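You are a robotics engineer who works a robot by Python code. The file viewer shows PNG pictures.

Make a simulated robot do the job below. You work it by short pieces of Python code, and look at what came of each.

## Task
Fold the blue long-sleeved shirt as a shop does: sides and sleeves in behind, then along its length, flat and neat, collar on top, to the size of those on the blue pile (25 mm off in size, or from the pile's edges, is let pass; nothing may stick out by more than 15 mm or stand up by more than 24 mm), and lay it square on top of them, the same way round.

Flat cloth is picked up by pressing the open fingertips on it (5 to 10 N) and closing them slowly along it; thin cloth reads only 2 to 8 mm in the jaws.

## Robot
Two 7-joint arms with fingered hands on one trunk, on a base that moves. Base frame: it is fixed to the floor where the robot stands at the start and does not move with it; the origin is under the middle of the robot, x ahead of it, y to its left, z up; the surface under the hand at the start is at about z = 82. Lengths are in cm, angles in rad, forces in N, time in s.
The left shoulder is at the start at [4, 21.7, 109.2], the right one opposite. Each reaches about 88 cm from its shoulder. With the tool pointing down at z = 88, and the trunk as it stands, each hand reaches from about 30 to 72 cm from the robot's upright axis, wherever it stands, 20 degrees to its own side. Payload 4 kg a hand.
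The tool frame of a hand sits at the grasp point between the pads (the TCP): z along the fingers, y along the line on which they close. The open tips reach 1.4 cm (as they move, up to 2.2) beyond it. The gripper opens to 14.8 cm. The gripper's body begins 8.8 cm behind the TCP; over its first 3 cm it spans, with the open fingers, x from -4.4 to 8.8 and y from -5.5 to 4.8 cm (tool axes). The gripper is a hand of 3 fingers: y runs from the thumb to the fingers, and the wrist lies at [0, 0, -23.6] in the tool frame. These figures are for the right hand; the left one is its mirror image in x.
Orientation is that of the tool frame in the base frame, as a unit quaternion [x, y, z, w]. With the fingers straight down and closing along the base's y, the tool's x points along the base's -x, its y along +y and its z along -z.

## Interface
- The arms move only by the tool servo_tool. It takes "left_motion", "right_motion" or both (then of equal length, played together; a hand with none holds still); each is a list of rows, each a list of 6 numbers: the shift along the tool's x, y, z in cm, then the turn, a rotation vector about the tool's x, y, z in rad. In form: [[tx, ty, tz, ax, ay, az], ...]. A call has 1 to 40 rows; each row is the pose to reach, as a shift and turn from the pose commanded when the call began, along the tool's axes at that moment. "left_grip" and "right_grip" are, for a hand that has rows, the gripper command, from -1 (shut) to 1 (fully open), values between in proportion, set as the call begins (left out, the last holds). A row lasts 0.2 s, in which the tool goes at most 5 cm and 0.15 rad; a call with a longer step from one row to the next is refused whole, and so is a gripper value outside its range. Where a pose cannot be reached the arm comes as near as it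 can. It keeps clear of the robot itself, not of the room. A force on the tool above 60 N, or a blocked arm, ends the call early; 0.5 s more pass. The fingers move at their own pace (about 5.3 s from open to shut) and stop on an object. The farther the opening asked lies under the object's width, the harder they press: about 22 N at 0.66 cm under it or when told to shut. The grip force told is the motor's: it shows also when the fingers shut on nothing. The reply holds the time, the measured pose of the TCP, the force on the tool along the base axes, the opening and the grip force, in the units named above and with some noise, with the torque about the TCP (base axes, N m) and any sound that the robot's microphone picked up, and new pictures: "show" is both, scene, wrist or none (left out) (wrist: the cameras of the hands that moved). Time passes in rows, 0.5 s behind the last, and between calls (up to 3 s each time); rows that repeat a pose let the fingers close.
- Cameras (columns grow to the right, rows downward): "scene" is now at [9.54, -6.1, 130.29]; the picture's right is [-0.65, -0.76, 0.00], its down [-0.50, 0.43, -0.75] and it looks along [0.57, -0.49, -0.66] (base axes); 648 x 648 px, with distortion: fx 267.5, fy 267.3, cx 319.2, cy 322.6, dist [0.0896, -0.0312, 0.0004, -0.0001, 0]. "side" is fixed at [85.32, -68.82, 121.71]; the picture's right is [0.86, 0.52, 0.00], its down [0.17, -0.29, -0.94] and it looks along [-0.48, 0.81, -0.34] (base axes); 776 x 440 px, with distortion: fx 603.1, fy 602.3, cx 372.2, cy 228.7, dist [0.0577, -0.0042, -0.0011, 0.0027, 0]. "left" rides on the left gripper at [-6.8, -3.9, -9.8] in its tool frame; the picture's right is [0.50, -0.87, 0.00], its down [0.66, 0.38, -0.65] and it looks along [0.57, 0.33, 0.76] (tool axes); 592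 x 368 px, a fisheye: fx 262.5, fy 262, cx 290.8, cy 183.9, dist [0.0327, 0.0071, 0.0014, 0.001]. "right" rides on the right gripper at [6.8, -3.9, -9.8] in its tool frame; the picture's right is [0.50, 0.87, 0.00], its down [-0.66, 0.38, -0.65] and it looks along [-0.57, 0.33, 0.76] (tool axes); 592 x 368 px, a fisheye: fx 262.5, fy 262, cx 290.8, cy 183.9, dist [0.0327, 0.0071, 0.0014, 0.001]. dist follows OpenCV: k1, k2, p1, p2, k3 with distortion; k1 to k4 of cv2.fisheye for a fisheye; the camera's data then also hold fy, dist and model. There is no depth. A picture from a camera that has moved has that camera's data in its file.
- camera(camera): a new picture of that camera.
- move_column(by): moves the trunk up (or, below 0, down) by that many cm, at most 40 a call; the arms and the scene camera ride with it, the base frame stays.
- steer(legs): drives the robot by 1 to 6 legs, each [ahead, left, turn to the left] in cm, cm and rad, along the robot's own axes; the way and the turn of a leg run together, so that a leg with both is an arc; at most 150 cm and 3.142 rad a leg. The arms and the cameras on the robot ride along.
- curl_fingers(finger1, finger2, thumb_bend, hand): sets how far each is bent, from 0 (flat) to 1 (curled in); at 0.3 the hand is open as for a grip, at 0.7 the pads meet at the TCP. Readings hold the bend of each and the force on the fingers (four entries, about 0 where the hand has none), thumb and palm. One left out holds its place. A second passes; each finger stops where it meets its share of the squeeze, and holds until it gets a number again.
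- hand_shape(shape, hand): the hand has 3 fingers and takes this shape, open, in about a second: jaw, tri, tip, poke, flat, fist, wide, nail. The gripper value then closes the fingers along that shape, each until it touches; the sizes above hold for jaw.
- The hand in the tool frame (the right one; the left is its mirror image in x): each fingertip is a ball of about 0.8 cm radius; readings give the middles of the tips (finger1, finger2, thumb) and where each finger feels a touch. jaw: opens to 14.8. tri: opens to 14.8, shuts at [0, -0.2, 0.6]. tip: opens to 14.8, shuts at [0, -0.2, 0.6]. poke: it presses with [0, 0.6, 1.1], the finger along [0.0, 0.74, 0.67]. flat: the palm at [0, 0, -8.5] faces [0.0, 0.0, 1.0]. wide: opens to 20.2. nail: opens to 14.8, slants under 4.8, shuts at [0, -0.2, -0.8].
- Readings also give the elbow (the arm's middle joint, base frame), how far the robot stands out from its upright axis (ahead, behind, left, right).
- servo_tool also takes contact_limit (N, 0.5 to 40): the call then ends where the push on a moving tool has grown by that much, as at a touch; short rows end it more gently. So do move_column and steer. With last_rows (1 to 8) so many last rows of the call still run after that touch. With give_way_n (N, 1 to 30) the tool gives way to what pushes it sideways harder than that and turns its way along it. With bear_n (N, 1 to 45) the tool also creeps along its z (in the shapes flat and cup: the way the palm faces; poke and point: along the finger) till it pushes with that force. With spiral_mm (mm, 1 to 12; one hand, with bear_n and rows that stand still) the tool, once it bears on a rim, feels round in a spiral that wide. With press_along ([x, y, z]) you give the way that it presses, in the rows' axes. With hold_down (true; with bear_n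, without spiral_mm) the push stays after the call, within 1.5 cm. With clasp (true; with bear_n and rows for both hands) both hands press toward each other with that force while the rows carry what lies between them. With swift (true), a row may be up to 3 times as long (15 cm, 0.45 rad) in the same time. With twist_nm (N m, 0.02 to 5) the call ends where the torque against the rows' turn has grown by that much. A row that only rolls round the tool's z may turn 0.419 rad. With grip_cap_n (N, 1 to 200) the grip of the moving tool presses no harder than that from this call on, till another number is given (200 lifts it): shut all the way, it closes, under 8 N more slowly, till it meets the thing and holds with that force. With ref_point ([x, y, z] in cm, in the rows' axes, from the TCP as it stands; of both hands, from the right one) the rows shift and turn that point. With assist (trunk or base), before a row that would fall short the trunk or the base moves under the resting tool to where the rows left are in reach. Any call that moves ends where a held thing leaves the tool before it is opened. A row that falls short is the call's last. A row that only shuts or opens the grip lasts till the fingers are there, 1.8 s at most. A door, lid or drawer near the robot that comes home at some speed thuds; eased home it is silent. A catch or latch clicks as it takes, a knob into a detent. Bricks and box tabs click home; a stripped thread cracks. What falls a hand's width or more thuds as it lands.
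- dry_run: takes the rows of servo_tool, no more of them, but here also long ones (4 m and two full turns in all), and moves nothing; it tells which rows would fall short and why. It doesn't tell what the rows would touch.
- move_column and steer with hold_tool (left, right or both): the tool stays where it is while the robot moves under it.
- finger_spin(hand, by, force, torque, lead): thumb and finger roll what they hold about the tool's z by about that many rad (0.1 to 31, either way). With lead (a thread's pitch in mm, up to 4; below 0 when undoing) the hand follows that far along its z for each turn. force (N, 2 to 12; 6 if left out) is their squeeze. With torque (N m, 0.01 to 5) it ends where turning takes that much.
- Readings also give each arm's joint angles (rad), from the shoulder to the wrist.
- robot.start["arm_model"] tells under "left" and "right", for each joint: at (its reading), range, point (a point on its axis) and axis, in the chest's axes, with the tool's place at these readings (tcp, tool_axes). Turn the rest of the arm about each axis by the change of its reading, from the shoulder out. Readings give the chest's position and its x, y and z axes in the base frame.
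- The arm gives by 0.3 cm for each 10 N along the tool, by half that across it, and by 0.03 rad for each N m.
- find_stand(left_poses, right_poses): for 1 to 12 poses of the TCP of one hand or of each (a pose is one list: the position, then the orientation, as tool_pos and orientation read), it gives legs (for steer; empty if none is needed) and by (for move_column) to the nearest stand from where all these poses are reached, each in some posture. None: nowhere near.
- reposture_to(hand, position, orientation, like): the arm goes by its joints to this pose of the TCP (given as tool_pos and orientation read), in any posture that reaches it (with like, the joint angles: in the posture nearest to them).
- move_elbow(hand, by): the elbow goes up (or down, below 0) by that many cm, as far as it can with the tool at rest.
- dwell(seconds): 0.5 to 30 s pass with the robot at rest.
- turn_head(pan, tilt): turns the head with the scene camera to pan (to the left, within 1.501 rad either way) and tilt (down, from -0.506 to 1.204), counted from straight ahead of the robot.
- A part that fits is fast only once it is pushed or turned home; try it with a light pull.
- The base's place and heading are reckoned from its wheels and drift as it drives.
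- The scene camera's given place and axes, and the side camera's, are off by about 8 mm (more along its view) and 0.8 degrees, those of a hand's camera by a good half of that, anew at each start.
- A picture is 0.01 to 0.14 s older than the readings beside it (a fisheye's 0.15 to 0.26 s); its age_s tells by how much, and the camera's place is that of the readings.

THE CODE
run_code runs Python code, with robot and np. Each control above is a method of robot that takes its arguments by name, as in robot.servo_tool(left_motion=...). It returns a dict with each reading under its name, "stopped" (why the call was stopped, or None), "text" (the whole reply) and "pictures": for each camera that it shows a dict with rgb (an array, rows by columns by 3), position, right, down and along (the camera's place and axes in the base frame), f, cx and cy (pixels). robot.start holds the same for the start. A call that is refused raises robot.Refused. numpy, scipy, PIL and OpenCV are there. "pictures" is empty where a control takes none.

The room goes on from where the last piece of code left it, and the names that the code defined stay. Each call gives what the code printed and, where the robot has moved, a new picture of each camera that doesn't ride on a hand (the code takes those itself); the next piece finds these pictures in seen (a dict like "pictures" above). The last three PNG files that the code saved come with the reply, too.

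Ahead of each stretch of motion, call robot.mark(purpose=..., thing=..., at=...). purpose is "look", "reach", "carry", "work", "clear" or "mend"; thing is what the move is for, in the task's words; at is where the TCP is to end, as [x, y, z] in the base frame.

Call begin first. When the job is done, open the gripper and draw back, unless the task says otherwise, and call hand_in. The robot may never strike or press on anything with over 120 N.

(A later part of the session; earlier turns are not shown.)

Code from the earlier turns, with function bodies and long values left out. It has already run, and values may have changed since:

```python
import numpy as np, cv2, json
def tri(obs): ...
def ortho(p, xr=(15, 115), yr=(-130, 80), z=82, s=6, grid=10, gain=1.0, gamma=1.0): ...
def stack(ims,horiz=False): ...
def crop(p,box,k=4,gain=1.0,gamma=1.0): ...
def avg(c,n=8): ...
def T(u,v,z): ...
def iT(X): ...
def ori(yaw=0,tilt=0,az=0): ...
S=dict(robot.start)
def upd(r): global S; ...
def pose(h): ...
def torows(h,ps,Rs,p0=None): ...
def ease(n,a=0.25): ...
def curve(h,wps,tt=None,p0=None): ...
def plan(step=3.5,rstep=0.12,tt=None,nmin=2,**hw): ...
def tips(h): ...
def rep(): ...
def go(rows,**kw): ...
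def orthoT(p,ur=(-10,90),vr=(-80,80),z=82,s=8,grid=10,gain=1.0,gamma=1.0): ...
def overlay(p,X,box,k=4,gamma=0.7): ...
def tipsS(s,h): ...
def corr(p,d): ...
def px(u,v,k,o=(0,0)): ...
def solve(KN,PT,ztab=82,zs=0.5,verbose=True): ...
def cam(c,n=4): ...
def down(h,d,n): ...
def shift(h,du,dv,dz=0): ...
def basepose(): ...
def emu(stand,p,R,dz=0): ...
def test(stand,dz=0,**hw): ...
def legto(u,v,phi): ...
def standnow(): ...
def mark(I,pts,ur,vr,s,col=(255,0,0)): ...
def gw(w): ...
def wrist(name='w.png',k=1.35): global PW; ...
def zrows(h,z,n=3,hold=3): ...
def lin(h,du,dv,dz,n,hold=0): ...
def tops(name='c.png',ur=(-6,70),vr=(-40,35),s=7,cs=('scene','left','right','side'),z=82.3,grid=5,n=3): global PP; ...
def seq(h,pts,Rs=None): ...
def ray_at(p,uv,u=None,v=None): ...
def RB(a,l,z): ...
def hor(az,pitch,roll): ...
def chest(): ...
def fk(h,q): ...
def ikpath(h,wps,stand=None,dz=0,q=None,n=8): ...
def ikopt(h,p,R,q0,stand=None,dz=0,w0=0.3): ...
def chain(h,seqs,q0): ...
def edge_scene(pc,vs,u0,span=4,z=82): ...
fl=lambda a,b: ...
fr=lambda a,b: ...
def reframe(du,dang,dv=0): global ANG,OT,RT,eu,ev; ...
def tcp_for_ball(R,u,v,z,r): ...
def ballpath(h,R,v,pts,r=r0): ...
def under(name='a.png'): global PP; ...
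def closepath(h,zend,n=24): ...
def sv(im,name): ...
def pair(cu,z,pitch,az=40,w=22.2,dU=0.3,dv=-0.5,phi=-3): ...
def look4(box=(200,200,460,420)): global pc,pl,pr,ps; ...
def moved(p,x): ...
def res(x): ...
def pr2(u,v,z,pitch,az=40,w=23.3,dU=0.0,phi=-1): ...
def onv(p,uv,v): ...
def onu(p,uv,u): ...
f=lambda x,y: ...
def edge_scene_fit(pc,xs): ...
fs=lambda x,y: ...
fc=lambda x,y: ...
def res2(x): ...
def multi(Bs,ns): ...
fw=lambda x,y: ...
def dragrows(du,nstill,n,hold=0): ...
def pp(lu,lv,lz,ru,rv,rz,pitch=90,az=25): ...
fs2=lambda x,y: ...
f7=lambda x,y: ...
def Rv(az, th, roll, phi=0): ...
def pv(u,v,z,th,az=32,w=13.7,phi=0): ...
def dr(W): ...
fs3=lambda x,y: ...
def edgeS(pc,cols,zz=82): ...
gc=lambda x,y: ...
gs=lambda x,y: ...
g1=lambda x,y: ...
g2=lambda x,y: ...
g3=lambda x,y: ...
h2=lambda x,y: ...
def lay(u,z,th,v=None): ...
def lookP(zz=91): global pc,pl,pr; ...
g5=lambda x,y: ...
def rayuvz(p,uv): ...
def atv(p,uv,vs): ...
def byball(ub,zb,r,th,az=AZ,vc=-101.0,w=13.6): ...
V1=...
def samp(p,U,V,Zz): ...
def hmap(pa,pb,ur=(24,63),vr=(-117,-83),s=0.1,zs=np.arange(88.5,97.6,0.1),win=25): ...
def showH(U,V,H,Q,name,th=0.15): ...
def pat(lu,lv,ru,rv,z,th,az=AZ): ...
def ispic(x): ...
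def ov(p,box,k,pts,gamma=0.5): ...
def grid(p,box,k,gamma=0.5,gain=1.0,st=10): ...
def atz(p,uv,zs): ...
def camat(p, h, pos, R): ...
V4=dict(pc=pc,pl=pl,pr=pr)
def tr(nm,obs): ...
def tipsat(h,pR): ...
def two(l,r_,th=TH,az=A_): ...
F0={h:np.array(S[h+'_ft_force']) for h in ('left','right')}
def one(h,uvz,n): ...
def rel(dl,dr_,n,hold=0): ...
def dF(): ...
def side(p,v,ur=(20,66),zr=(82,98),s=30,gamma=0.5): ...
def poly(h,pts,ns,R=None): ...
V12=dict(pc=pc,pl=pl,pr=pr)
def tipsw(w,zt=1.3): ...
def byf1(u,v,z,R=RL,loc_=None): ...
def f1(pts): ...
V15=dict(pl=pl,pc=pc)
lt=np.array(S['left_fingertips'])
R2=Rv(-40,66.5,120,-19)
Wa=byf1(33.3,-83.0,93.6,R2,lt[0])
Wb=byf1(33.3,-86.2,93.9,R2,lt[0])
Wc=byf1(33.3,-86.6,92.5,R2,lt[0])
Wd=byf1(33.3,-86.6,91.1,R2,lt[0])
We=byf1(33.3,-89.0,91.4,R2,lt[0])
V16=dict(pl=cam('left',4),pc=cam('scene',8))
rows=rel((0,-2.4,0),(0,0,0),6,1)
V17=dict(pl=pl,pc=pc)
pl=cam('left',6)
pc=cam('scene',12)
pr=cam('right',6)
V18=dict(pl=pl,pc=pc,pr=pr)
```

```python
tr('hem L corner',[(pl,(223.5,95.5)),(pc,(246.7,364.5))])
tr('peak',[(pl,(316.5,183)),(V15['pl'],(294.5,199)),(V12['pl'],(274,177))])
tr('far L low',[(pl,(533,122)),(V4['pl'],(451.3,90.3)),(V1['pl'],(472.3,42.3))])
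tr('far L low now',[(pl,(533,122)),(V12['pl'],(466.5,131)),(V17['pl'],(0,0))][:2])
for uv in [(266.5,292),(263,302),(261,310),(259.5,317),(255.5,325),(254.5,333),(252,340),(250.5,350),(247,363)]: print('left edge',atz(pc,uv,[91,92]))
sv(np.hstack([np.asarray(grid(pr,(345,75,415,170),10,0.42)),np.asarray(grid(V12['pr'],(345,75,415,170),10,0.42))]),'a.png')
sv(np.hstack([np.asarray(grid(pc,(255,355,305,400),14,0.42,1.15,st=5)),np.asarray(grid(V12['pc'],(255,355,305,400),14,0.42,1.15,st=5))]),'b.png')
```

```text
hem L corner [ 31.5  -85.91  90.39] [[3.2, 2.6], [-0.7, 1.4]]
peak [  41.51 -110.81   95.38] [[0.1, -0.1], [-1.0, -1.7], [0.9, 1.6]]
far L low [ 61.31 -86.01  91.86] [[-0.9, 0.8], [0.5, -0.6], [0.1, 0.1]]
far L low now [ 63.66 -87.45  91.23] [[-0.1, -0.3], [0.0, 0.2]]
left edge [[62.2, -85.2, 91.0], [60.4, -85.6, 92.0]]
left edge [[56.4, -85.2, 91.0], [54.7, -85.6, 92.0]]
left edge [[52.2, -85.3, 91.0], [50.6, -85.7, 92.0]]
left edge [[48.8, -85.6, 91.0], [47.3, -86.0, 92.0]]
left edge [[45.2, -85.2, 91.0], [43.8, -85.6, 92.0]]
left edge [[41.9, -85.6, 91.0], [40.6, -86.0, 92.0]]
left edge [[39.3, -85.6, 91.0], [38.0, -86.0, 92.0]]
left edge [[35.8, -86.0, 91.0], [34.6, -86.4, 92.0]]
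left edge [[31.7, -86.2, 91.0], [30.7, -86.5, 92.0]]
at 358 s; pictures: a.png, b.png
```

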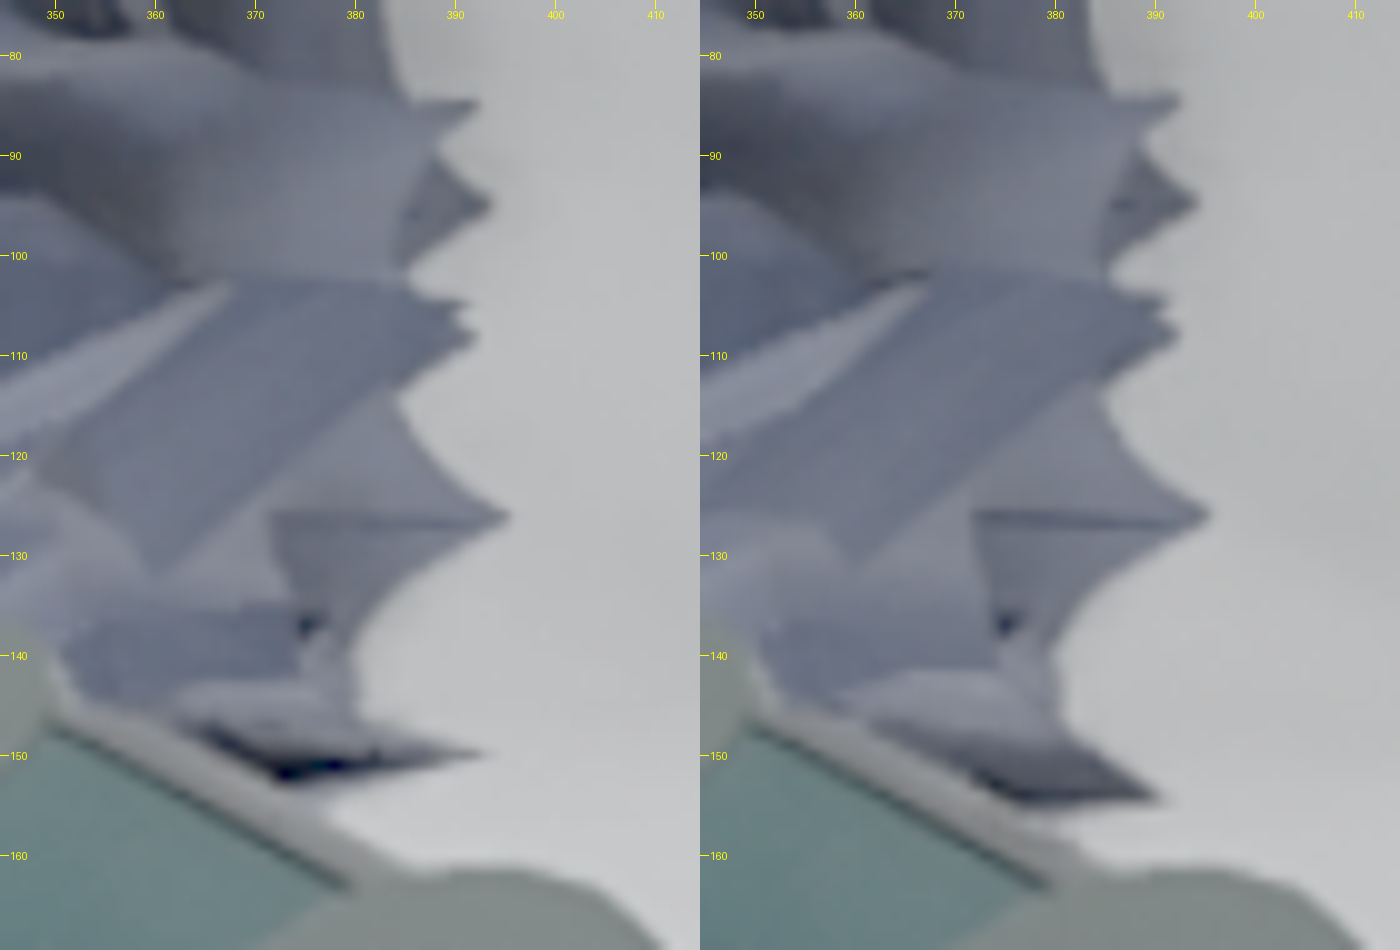

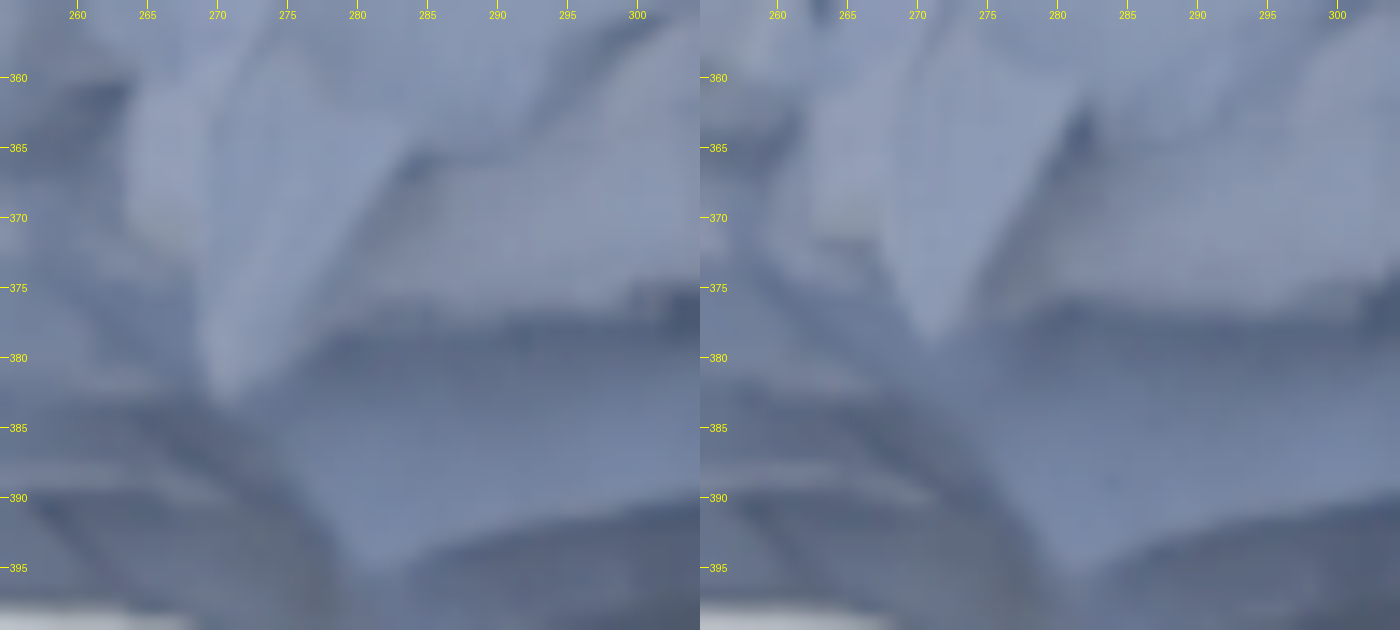

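```python
Bf=two((21,-73,103),(21,-127,103),62,40)
print(dr([Bf]))
robot.mark(purpose="clear",thing="blue long-sleeved shirt on the blue pile",at=[float(x) for x in Bf[0][0]])
rows=plan(1.6,left=[Bf[0]],right=[Bf[1]]); n=len(rows['left_motion']); print(n)
r=go(rows,left_grip=1,right_grip=1); rep()
if S['right_width']<14:
    upd(robot.dwell(seconds=2.5)); rep()
lookP(92); VF=dict(pc=pc,pl=pl,pr=pr)
sv(np.vstack([np.asarray(grid(pl,(180,0,490,170),5,0.5)),np.asarray(grid(pr,(90,0,400,170),5,0.45))]),'b.png')
```

```text
every row is in reach
14
t 361.2 stopped None base [-14.18, -98.46, -0.181] chest z 108.86
left uvz [ 21.02 -73.05 102.98] F [0.7, -2.0, -1.8] w 14.8 gf 0.1 ff [0.0, 0.0, 0.1, 0.0, 0.0, 0.0] q [ 0.91  1.21 -0.34  2.04 -1.76  1.68  1.13] elb [ -7. -46. 103.]
   tips [[14.05, -73.47, 98.7], [22.68, -78.87, 108.54], [26.96, -67.89, 100.52]]
right uvz [  21.   -127.    102.94] F [-0.3, 0.2, 0.4] w 14.75 gf 0.0 ff [0.0, 0.0, 0.0, 0.0, 0.1, 0.1] q [ 0.89  1.14 -0.28  2.1  -1.85  1.74  1.2 ] elb [  -5. -156.  101.]
   tips [[13.99, -126.59, 98.63], [22.72, -121.16, 108.46], [27.04, -132.0, 100.47]]
at 361 s; pictures: scene, side, c.png, a.png, b.png
```

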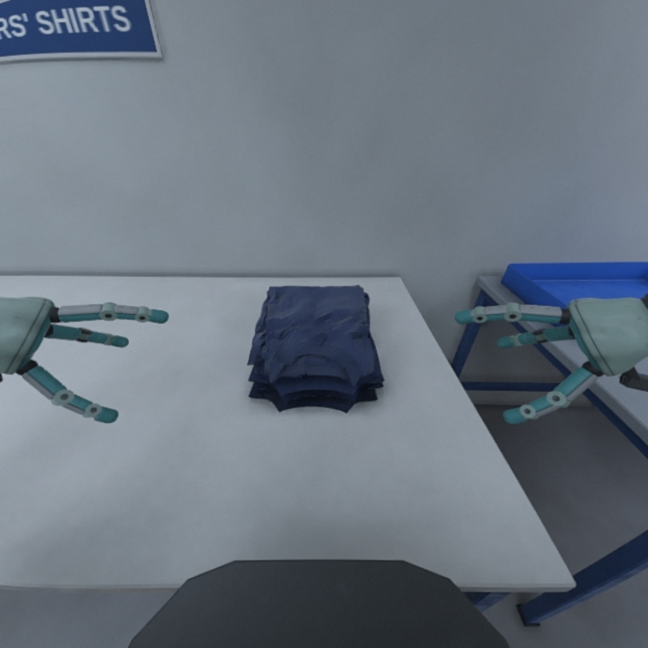

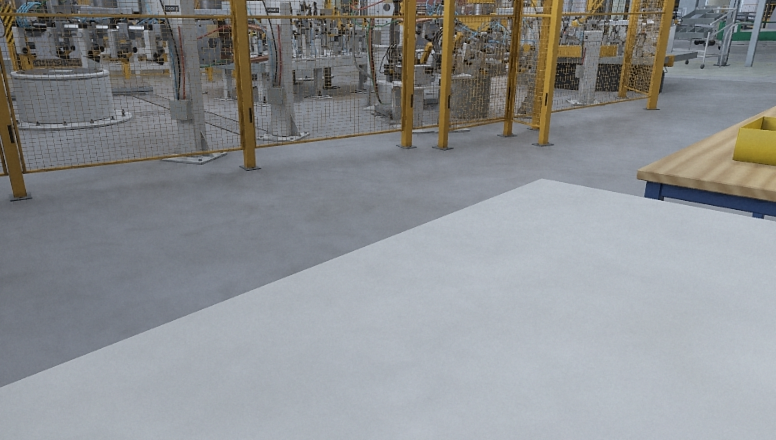

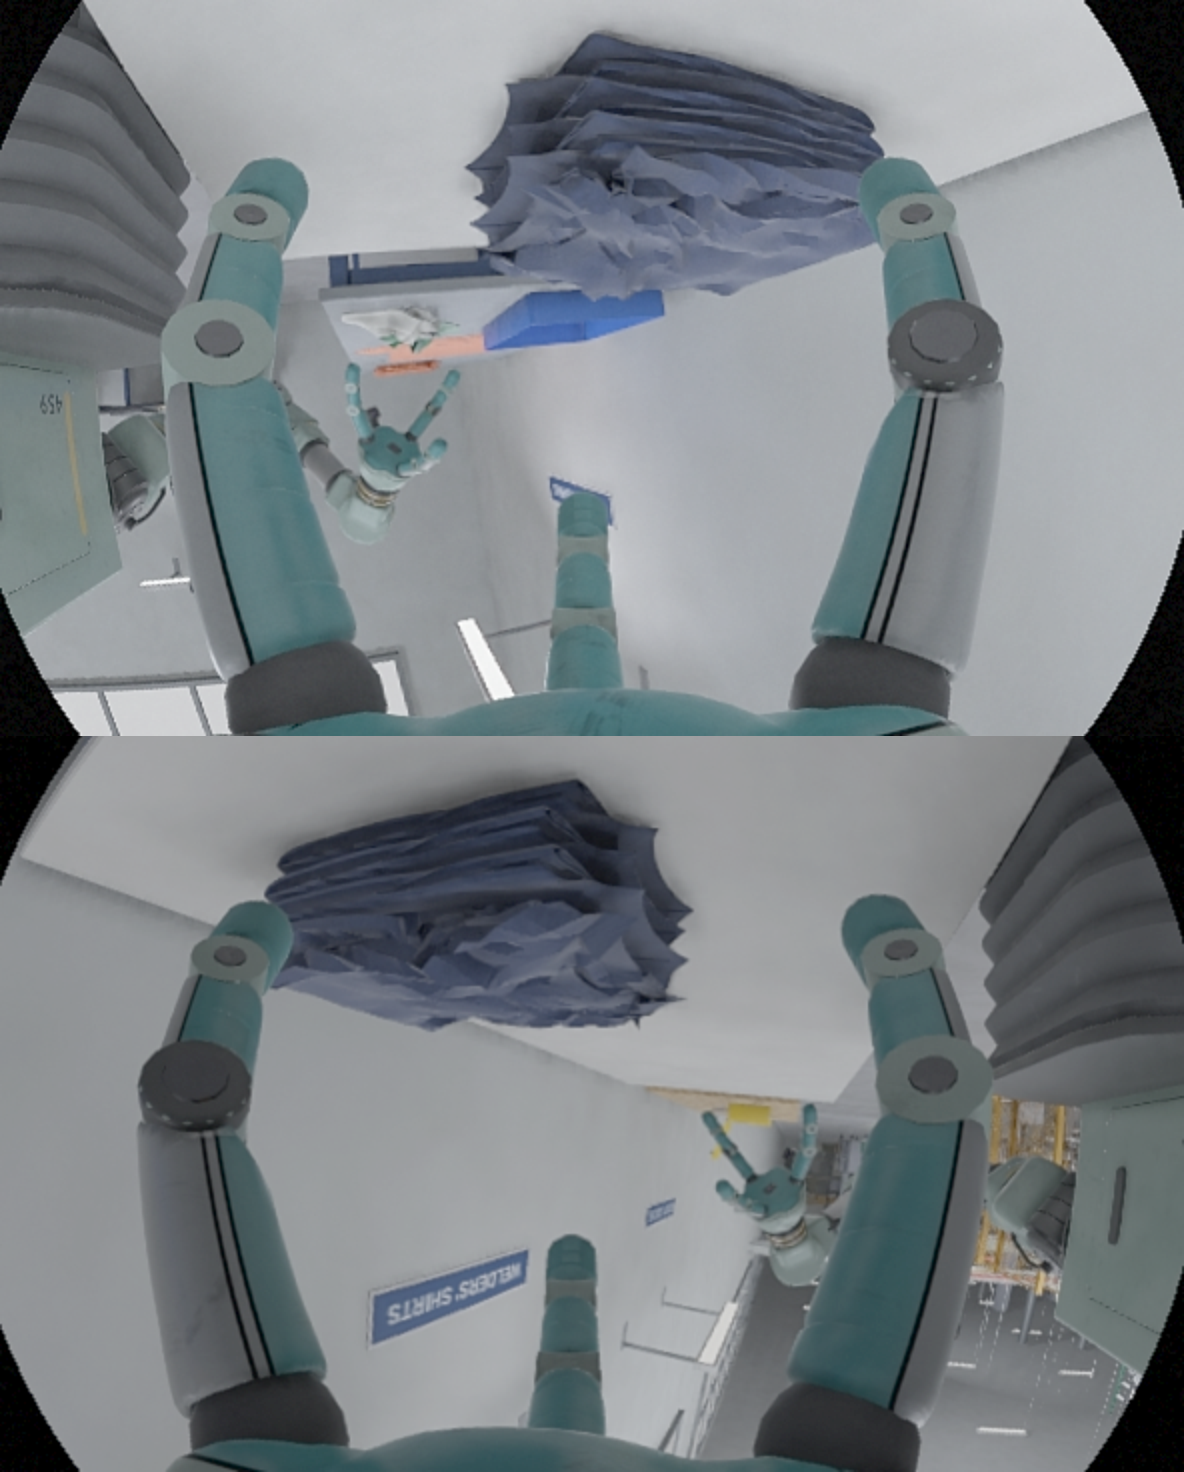

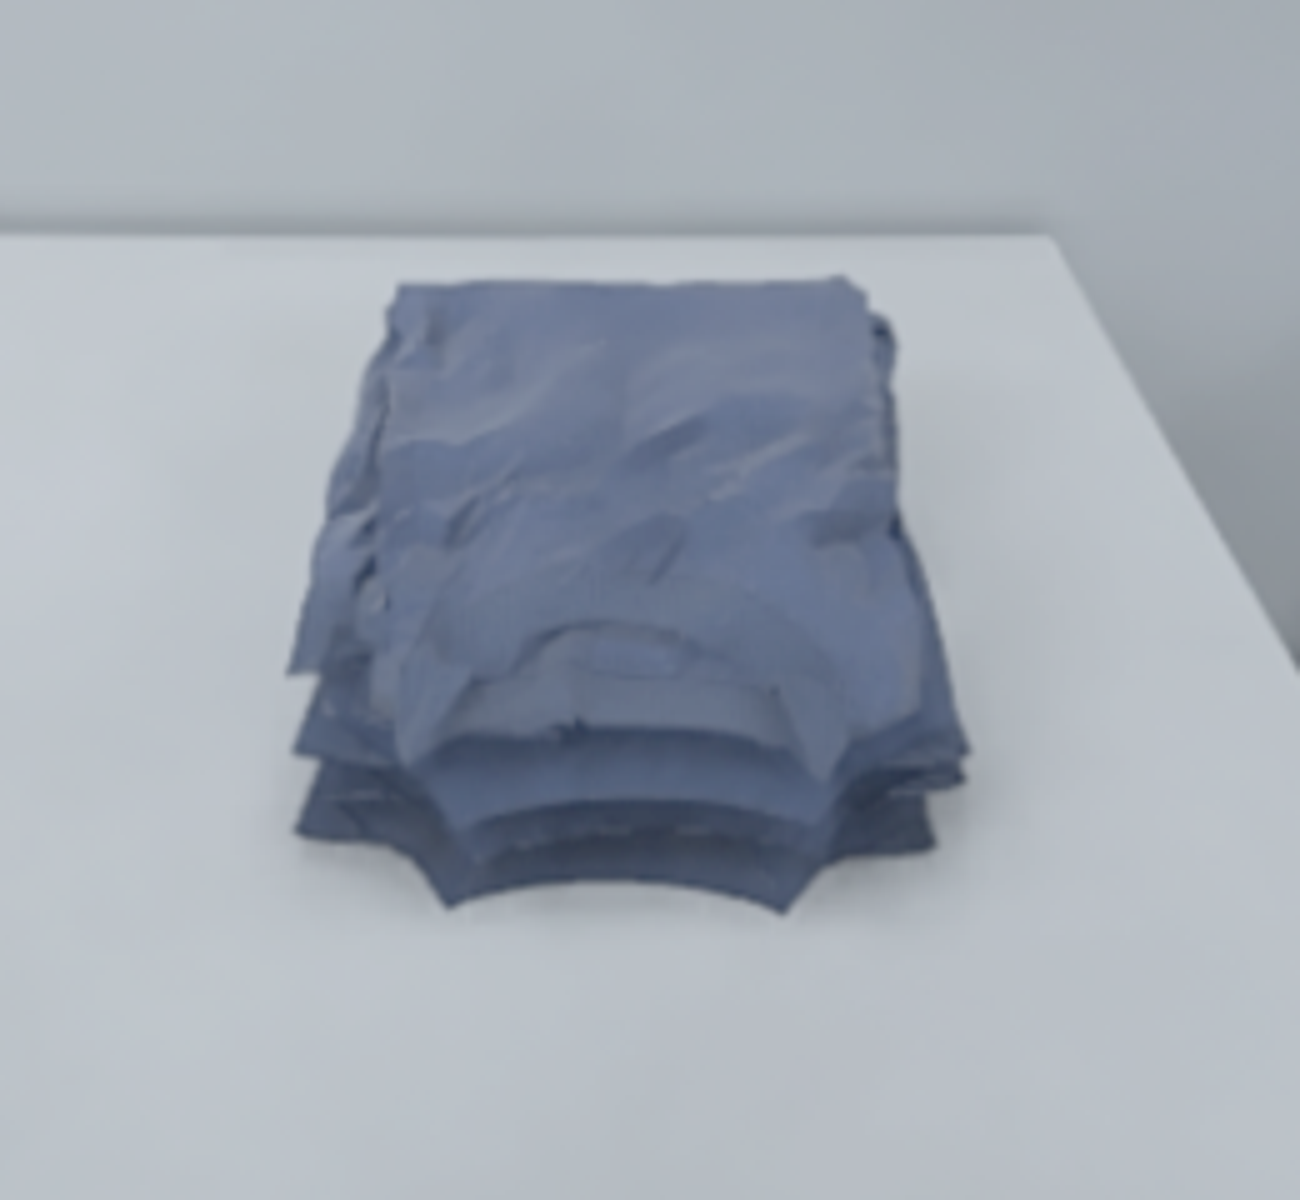

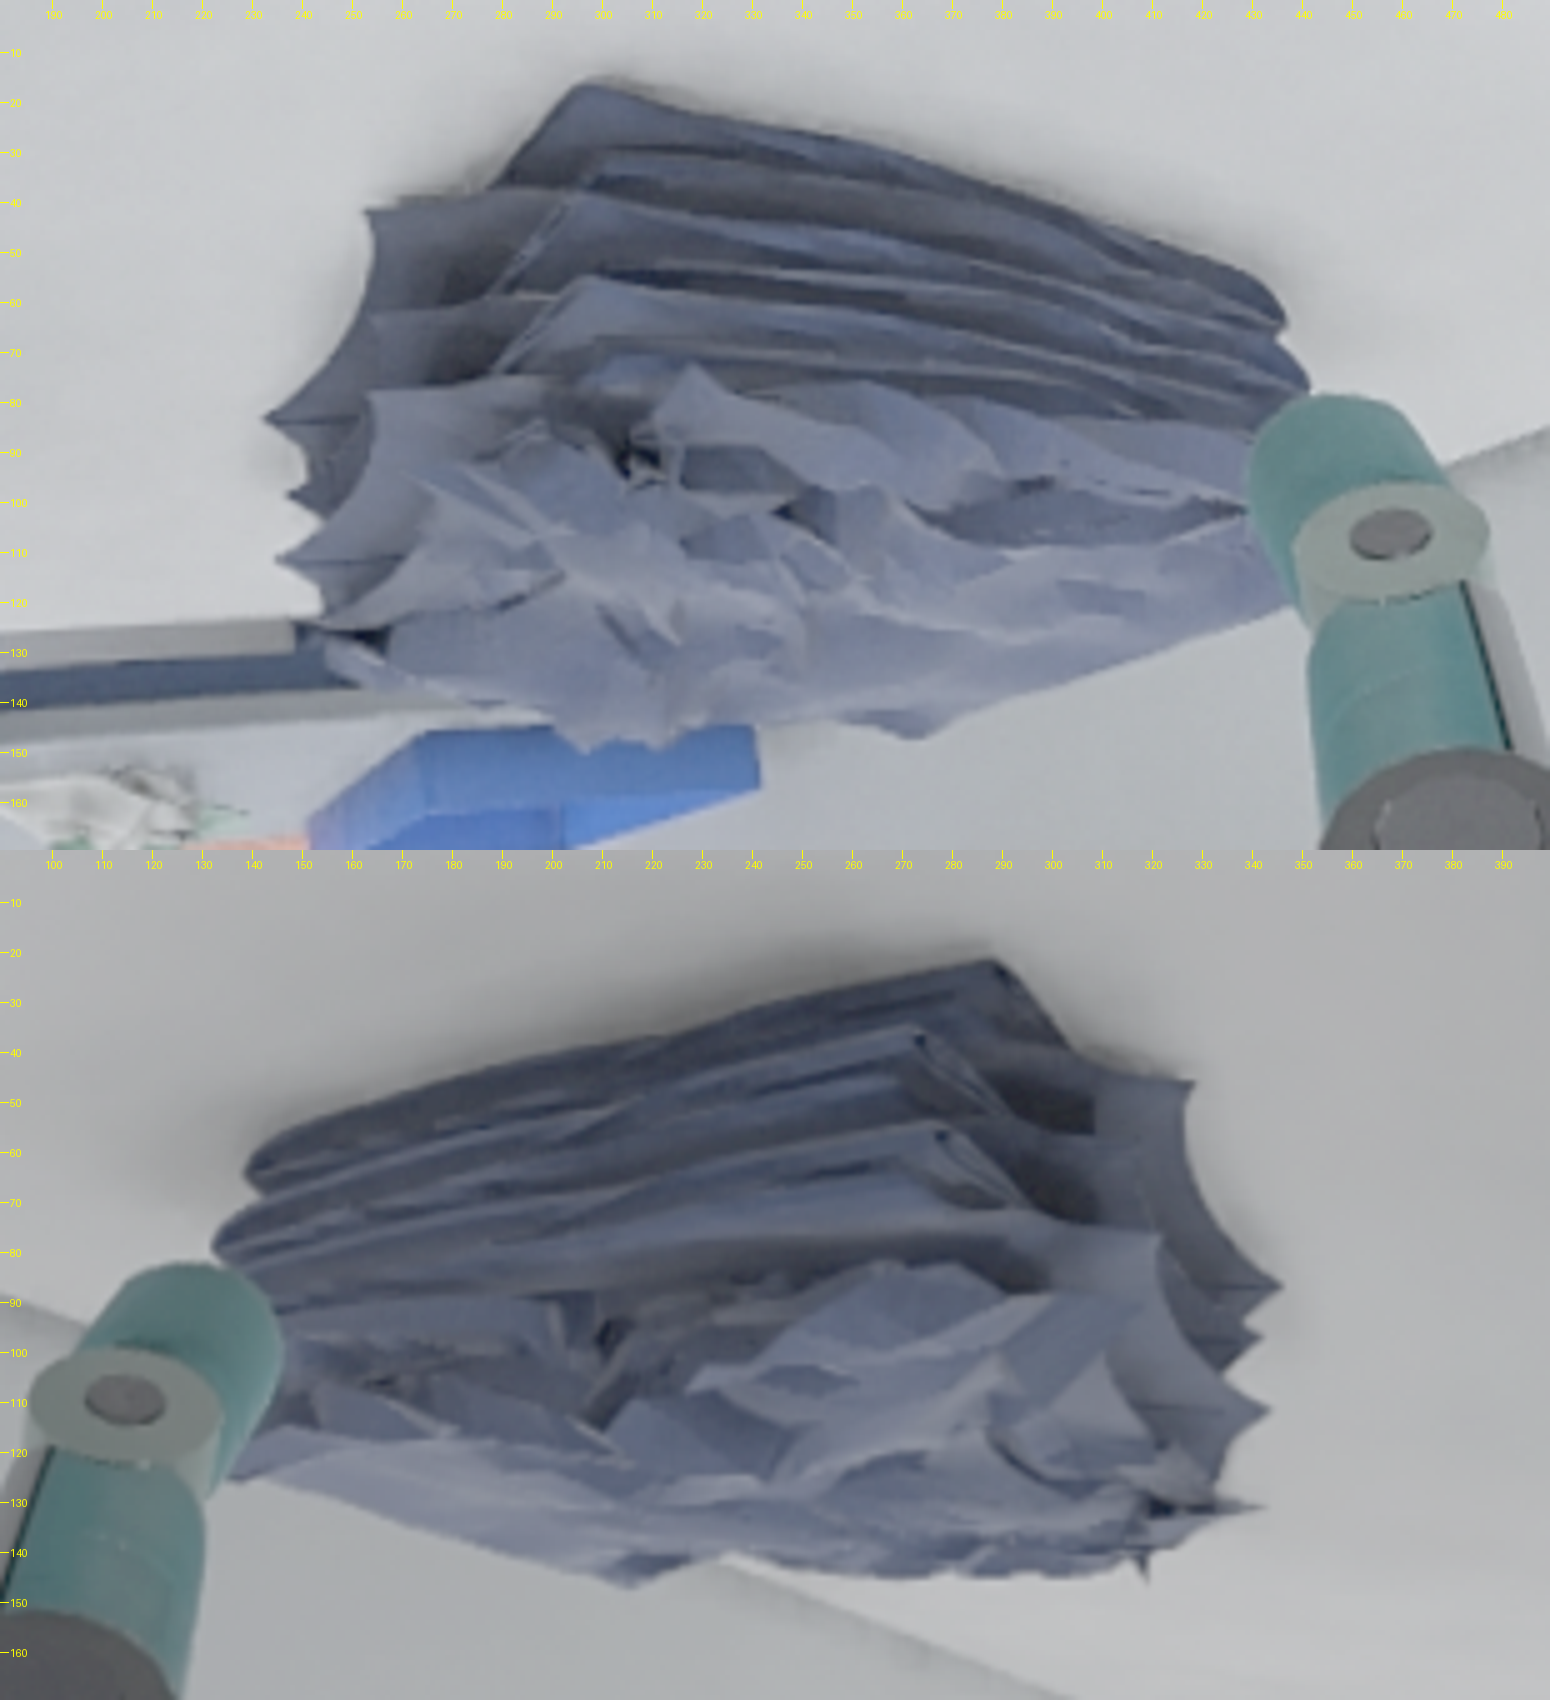

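```python
tr('tip L',[(pr,(343.5,130.8)),(pc,(271,384.3)),(V18['pr'],(393.5,150))])
tr('tip R',[(pr,(316.5,90)),(pc,(355,387)),(V18['pr'],(392.5,108))])
tr('pile top tipR',[(pr,(322,76.3)),(V18['pr'],(392.7,84.5)),(pl,(234,111.3))])
tr('bump',[(pl,(297,150.5)),(V18['pl'],(296,181))])
```

```text
tip L [ 26.19 -91.87  91.  ] [[0.1, -0.4], [-0.1, -1.3], [1.1, -0.6]]
tip R [  26.24 -107.99   90.17] [[2.2, 0.8], [0.1, -1.2], [-1.0, -2.5]]
pile top tipR [  26.09 -107.56   87.76] [[0.4, -0.4], [-0.2, 0.3], [0.2, 0.1]]
bump [  38.03 -108.32   95.44] [[-0.7, -1.9], [0.8, 2.4]]
at 361 s; pictures: none, as the robot has not moved
```

Request:
hand_in()

```text
Handed in.
```

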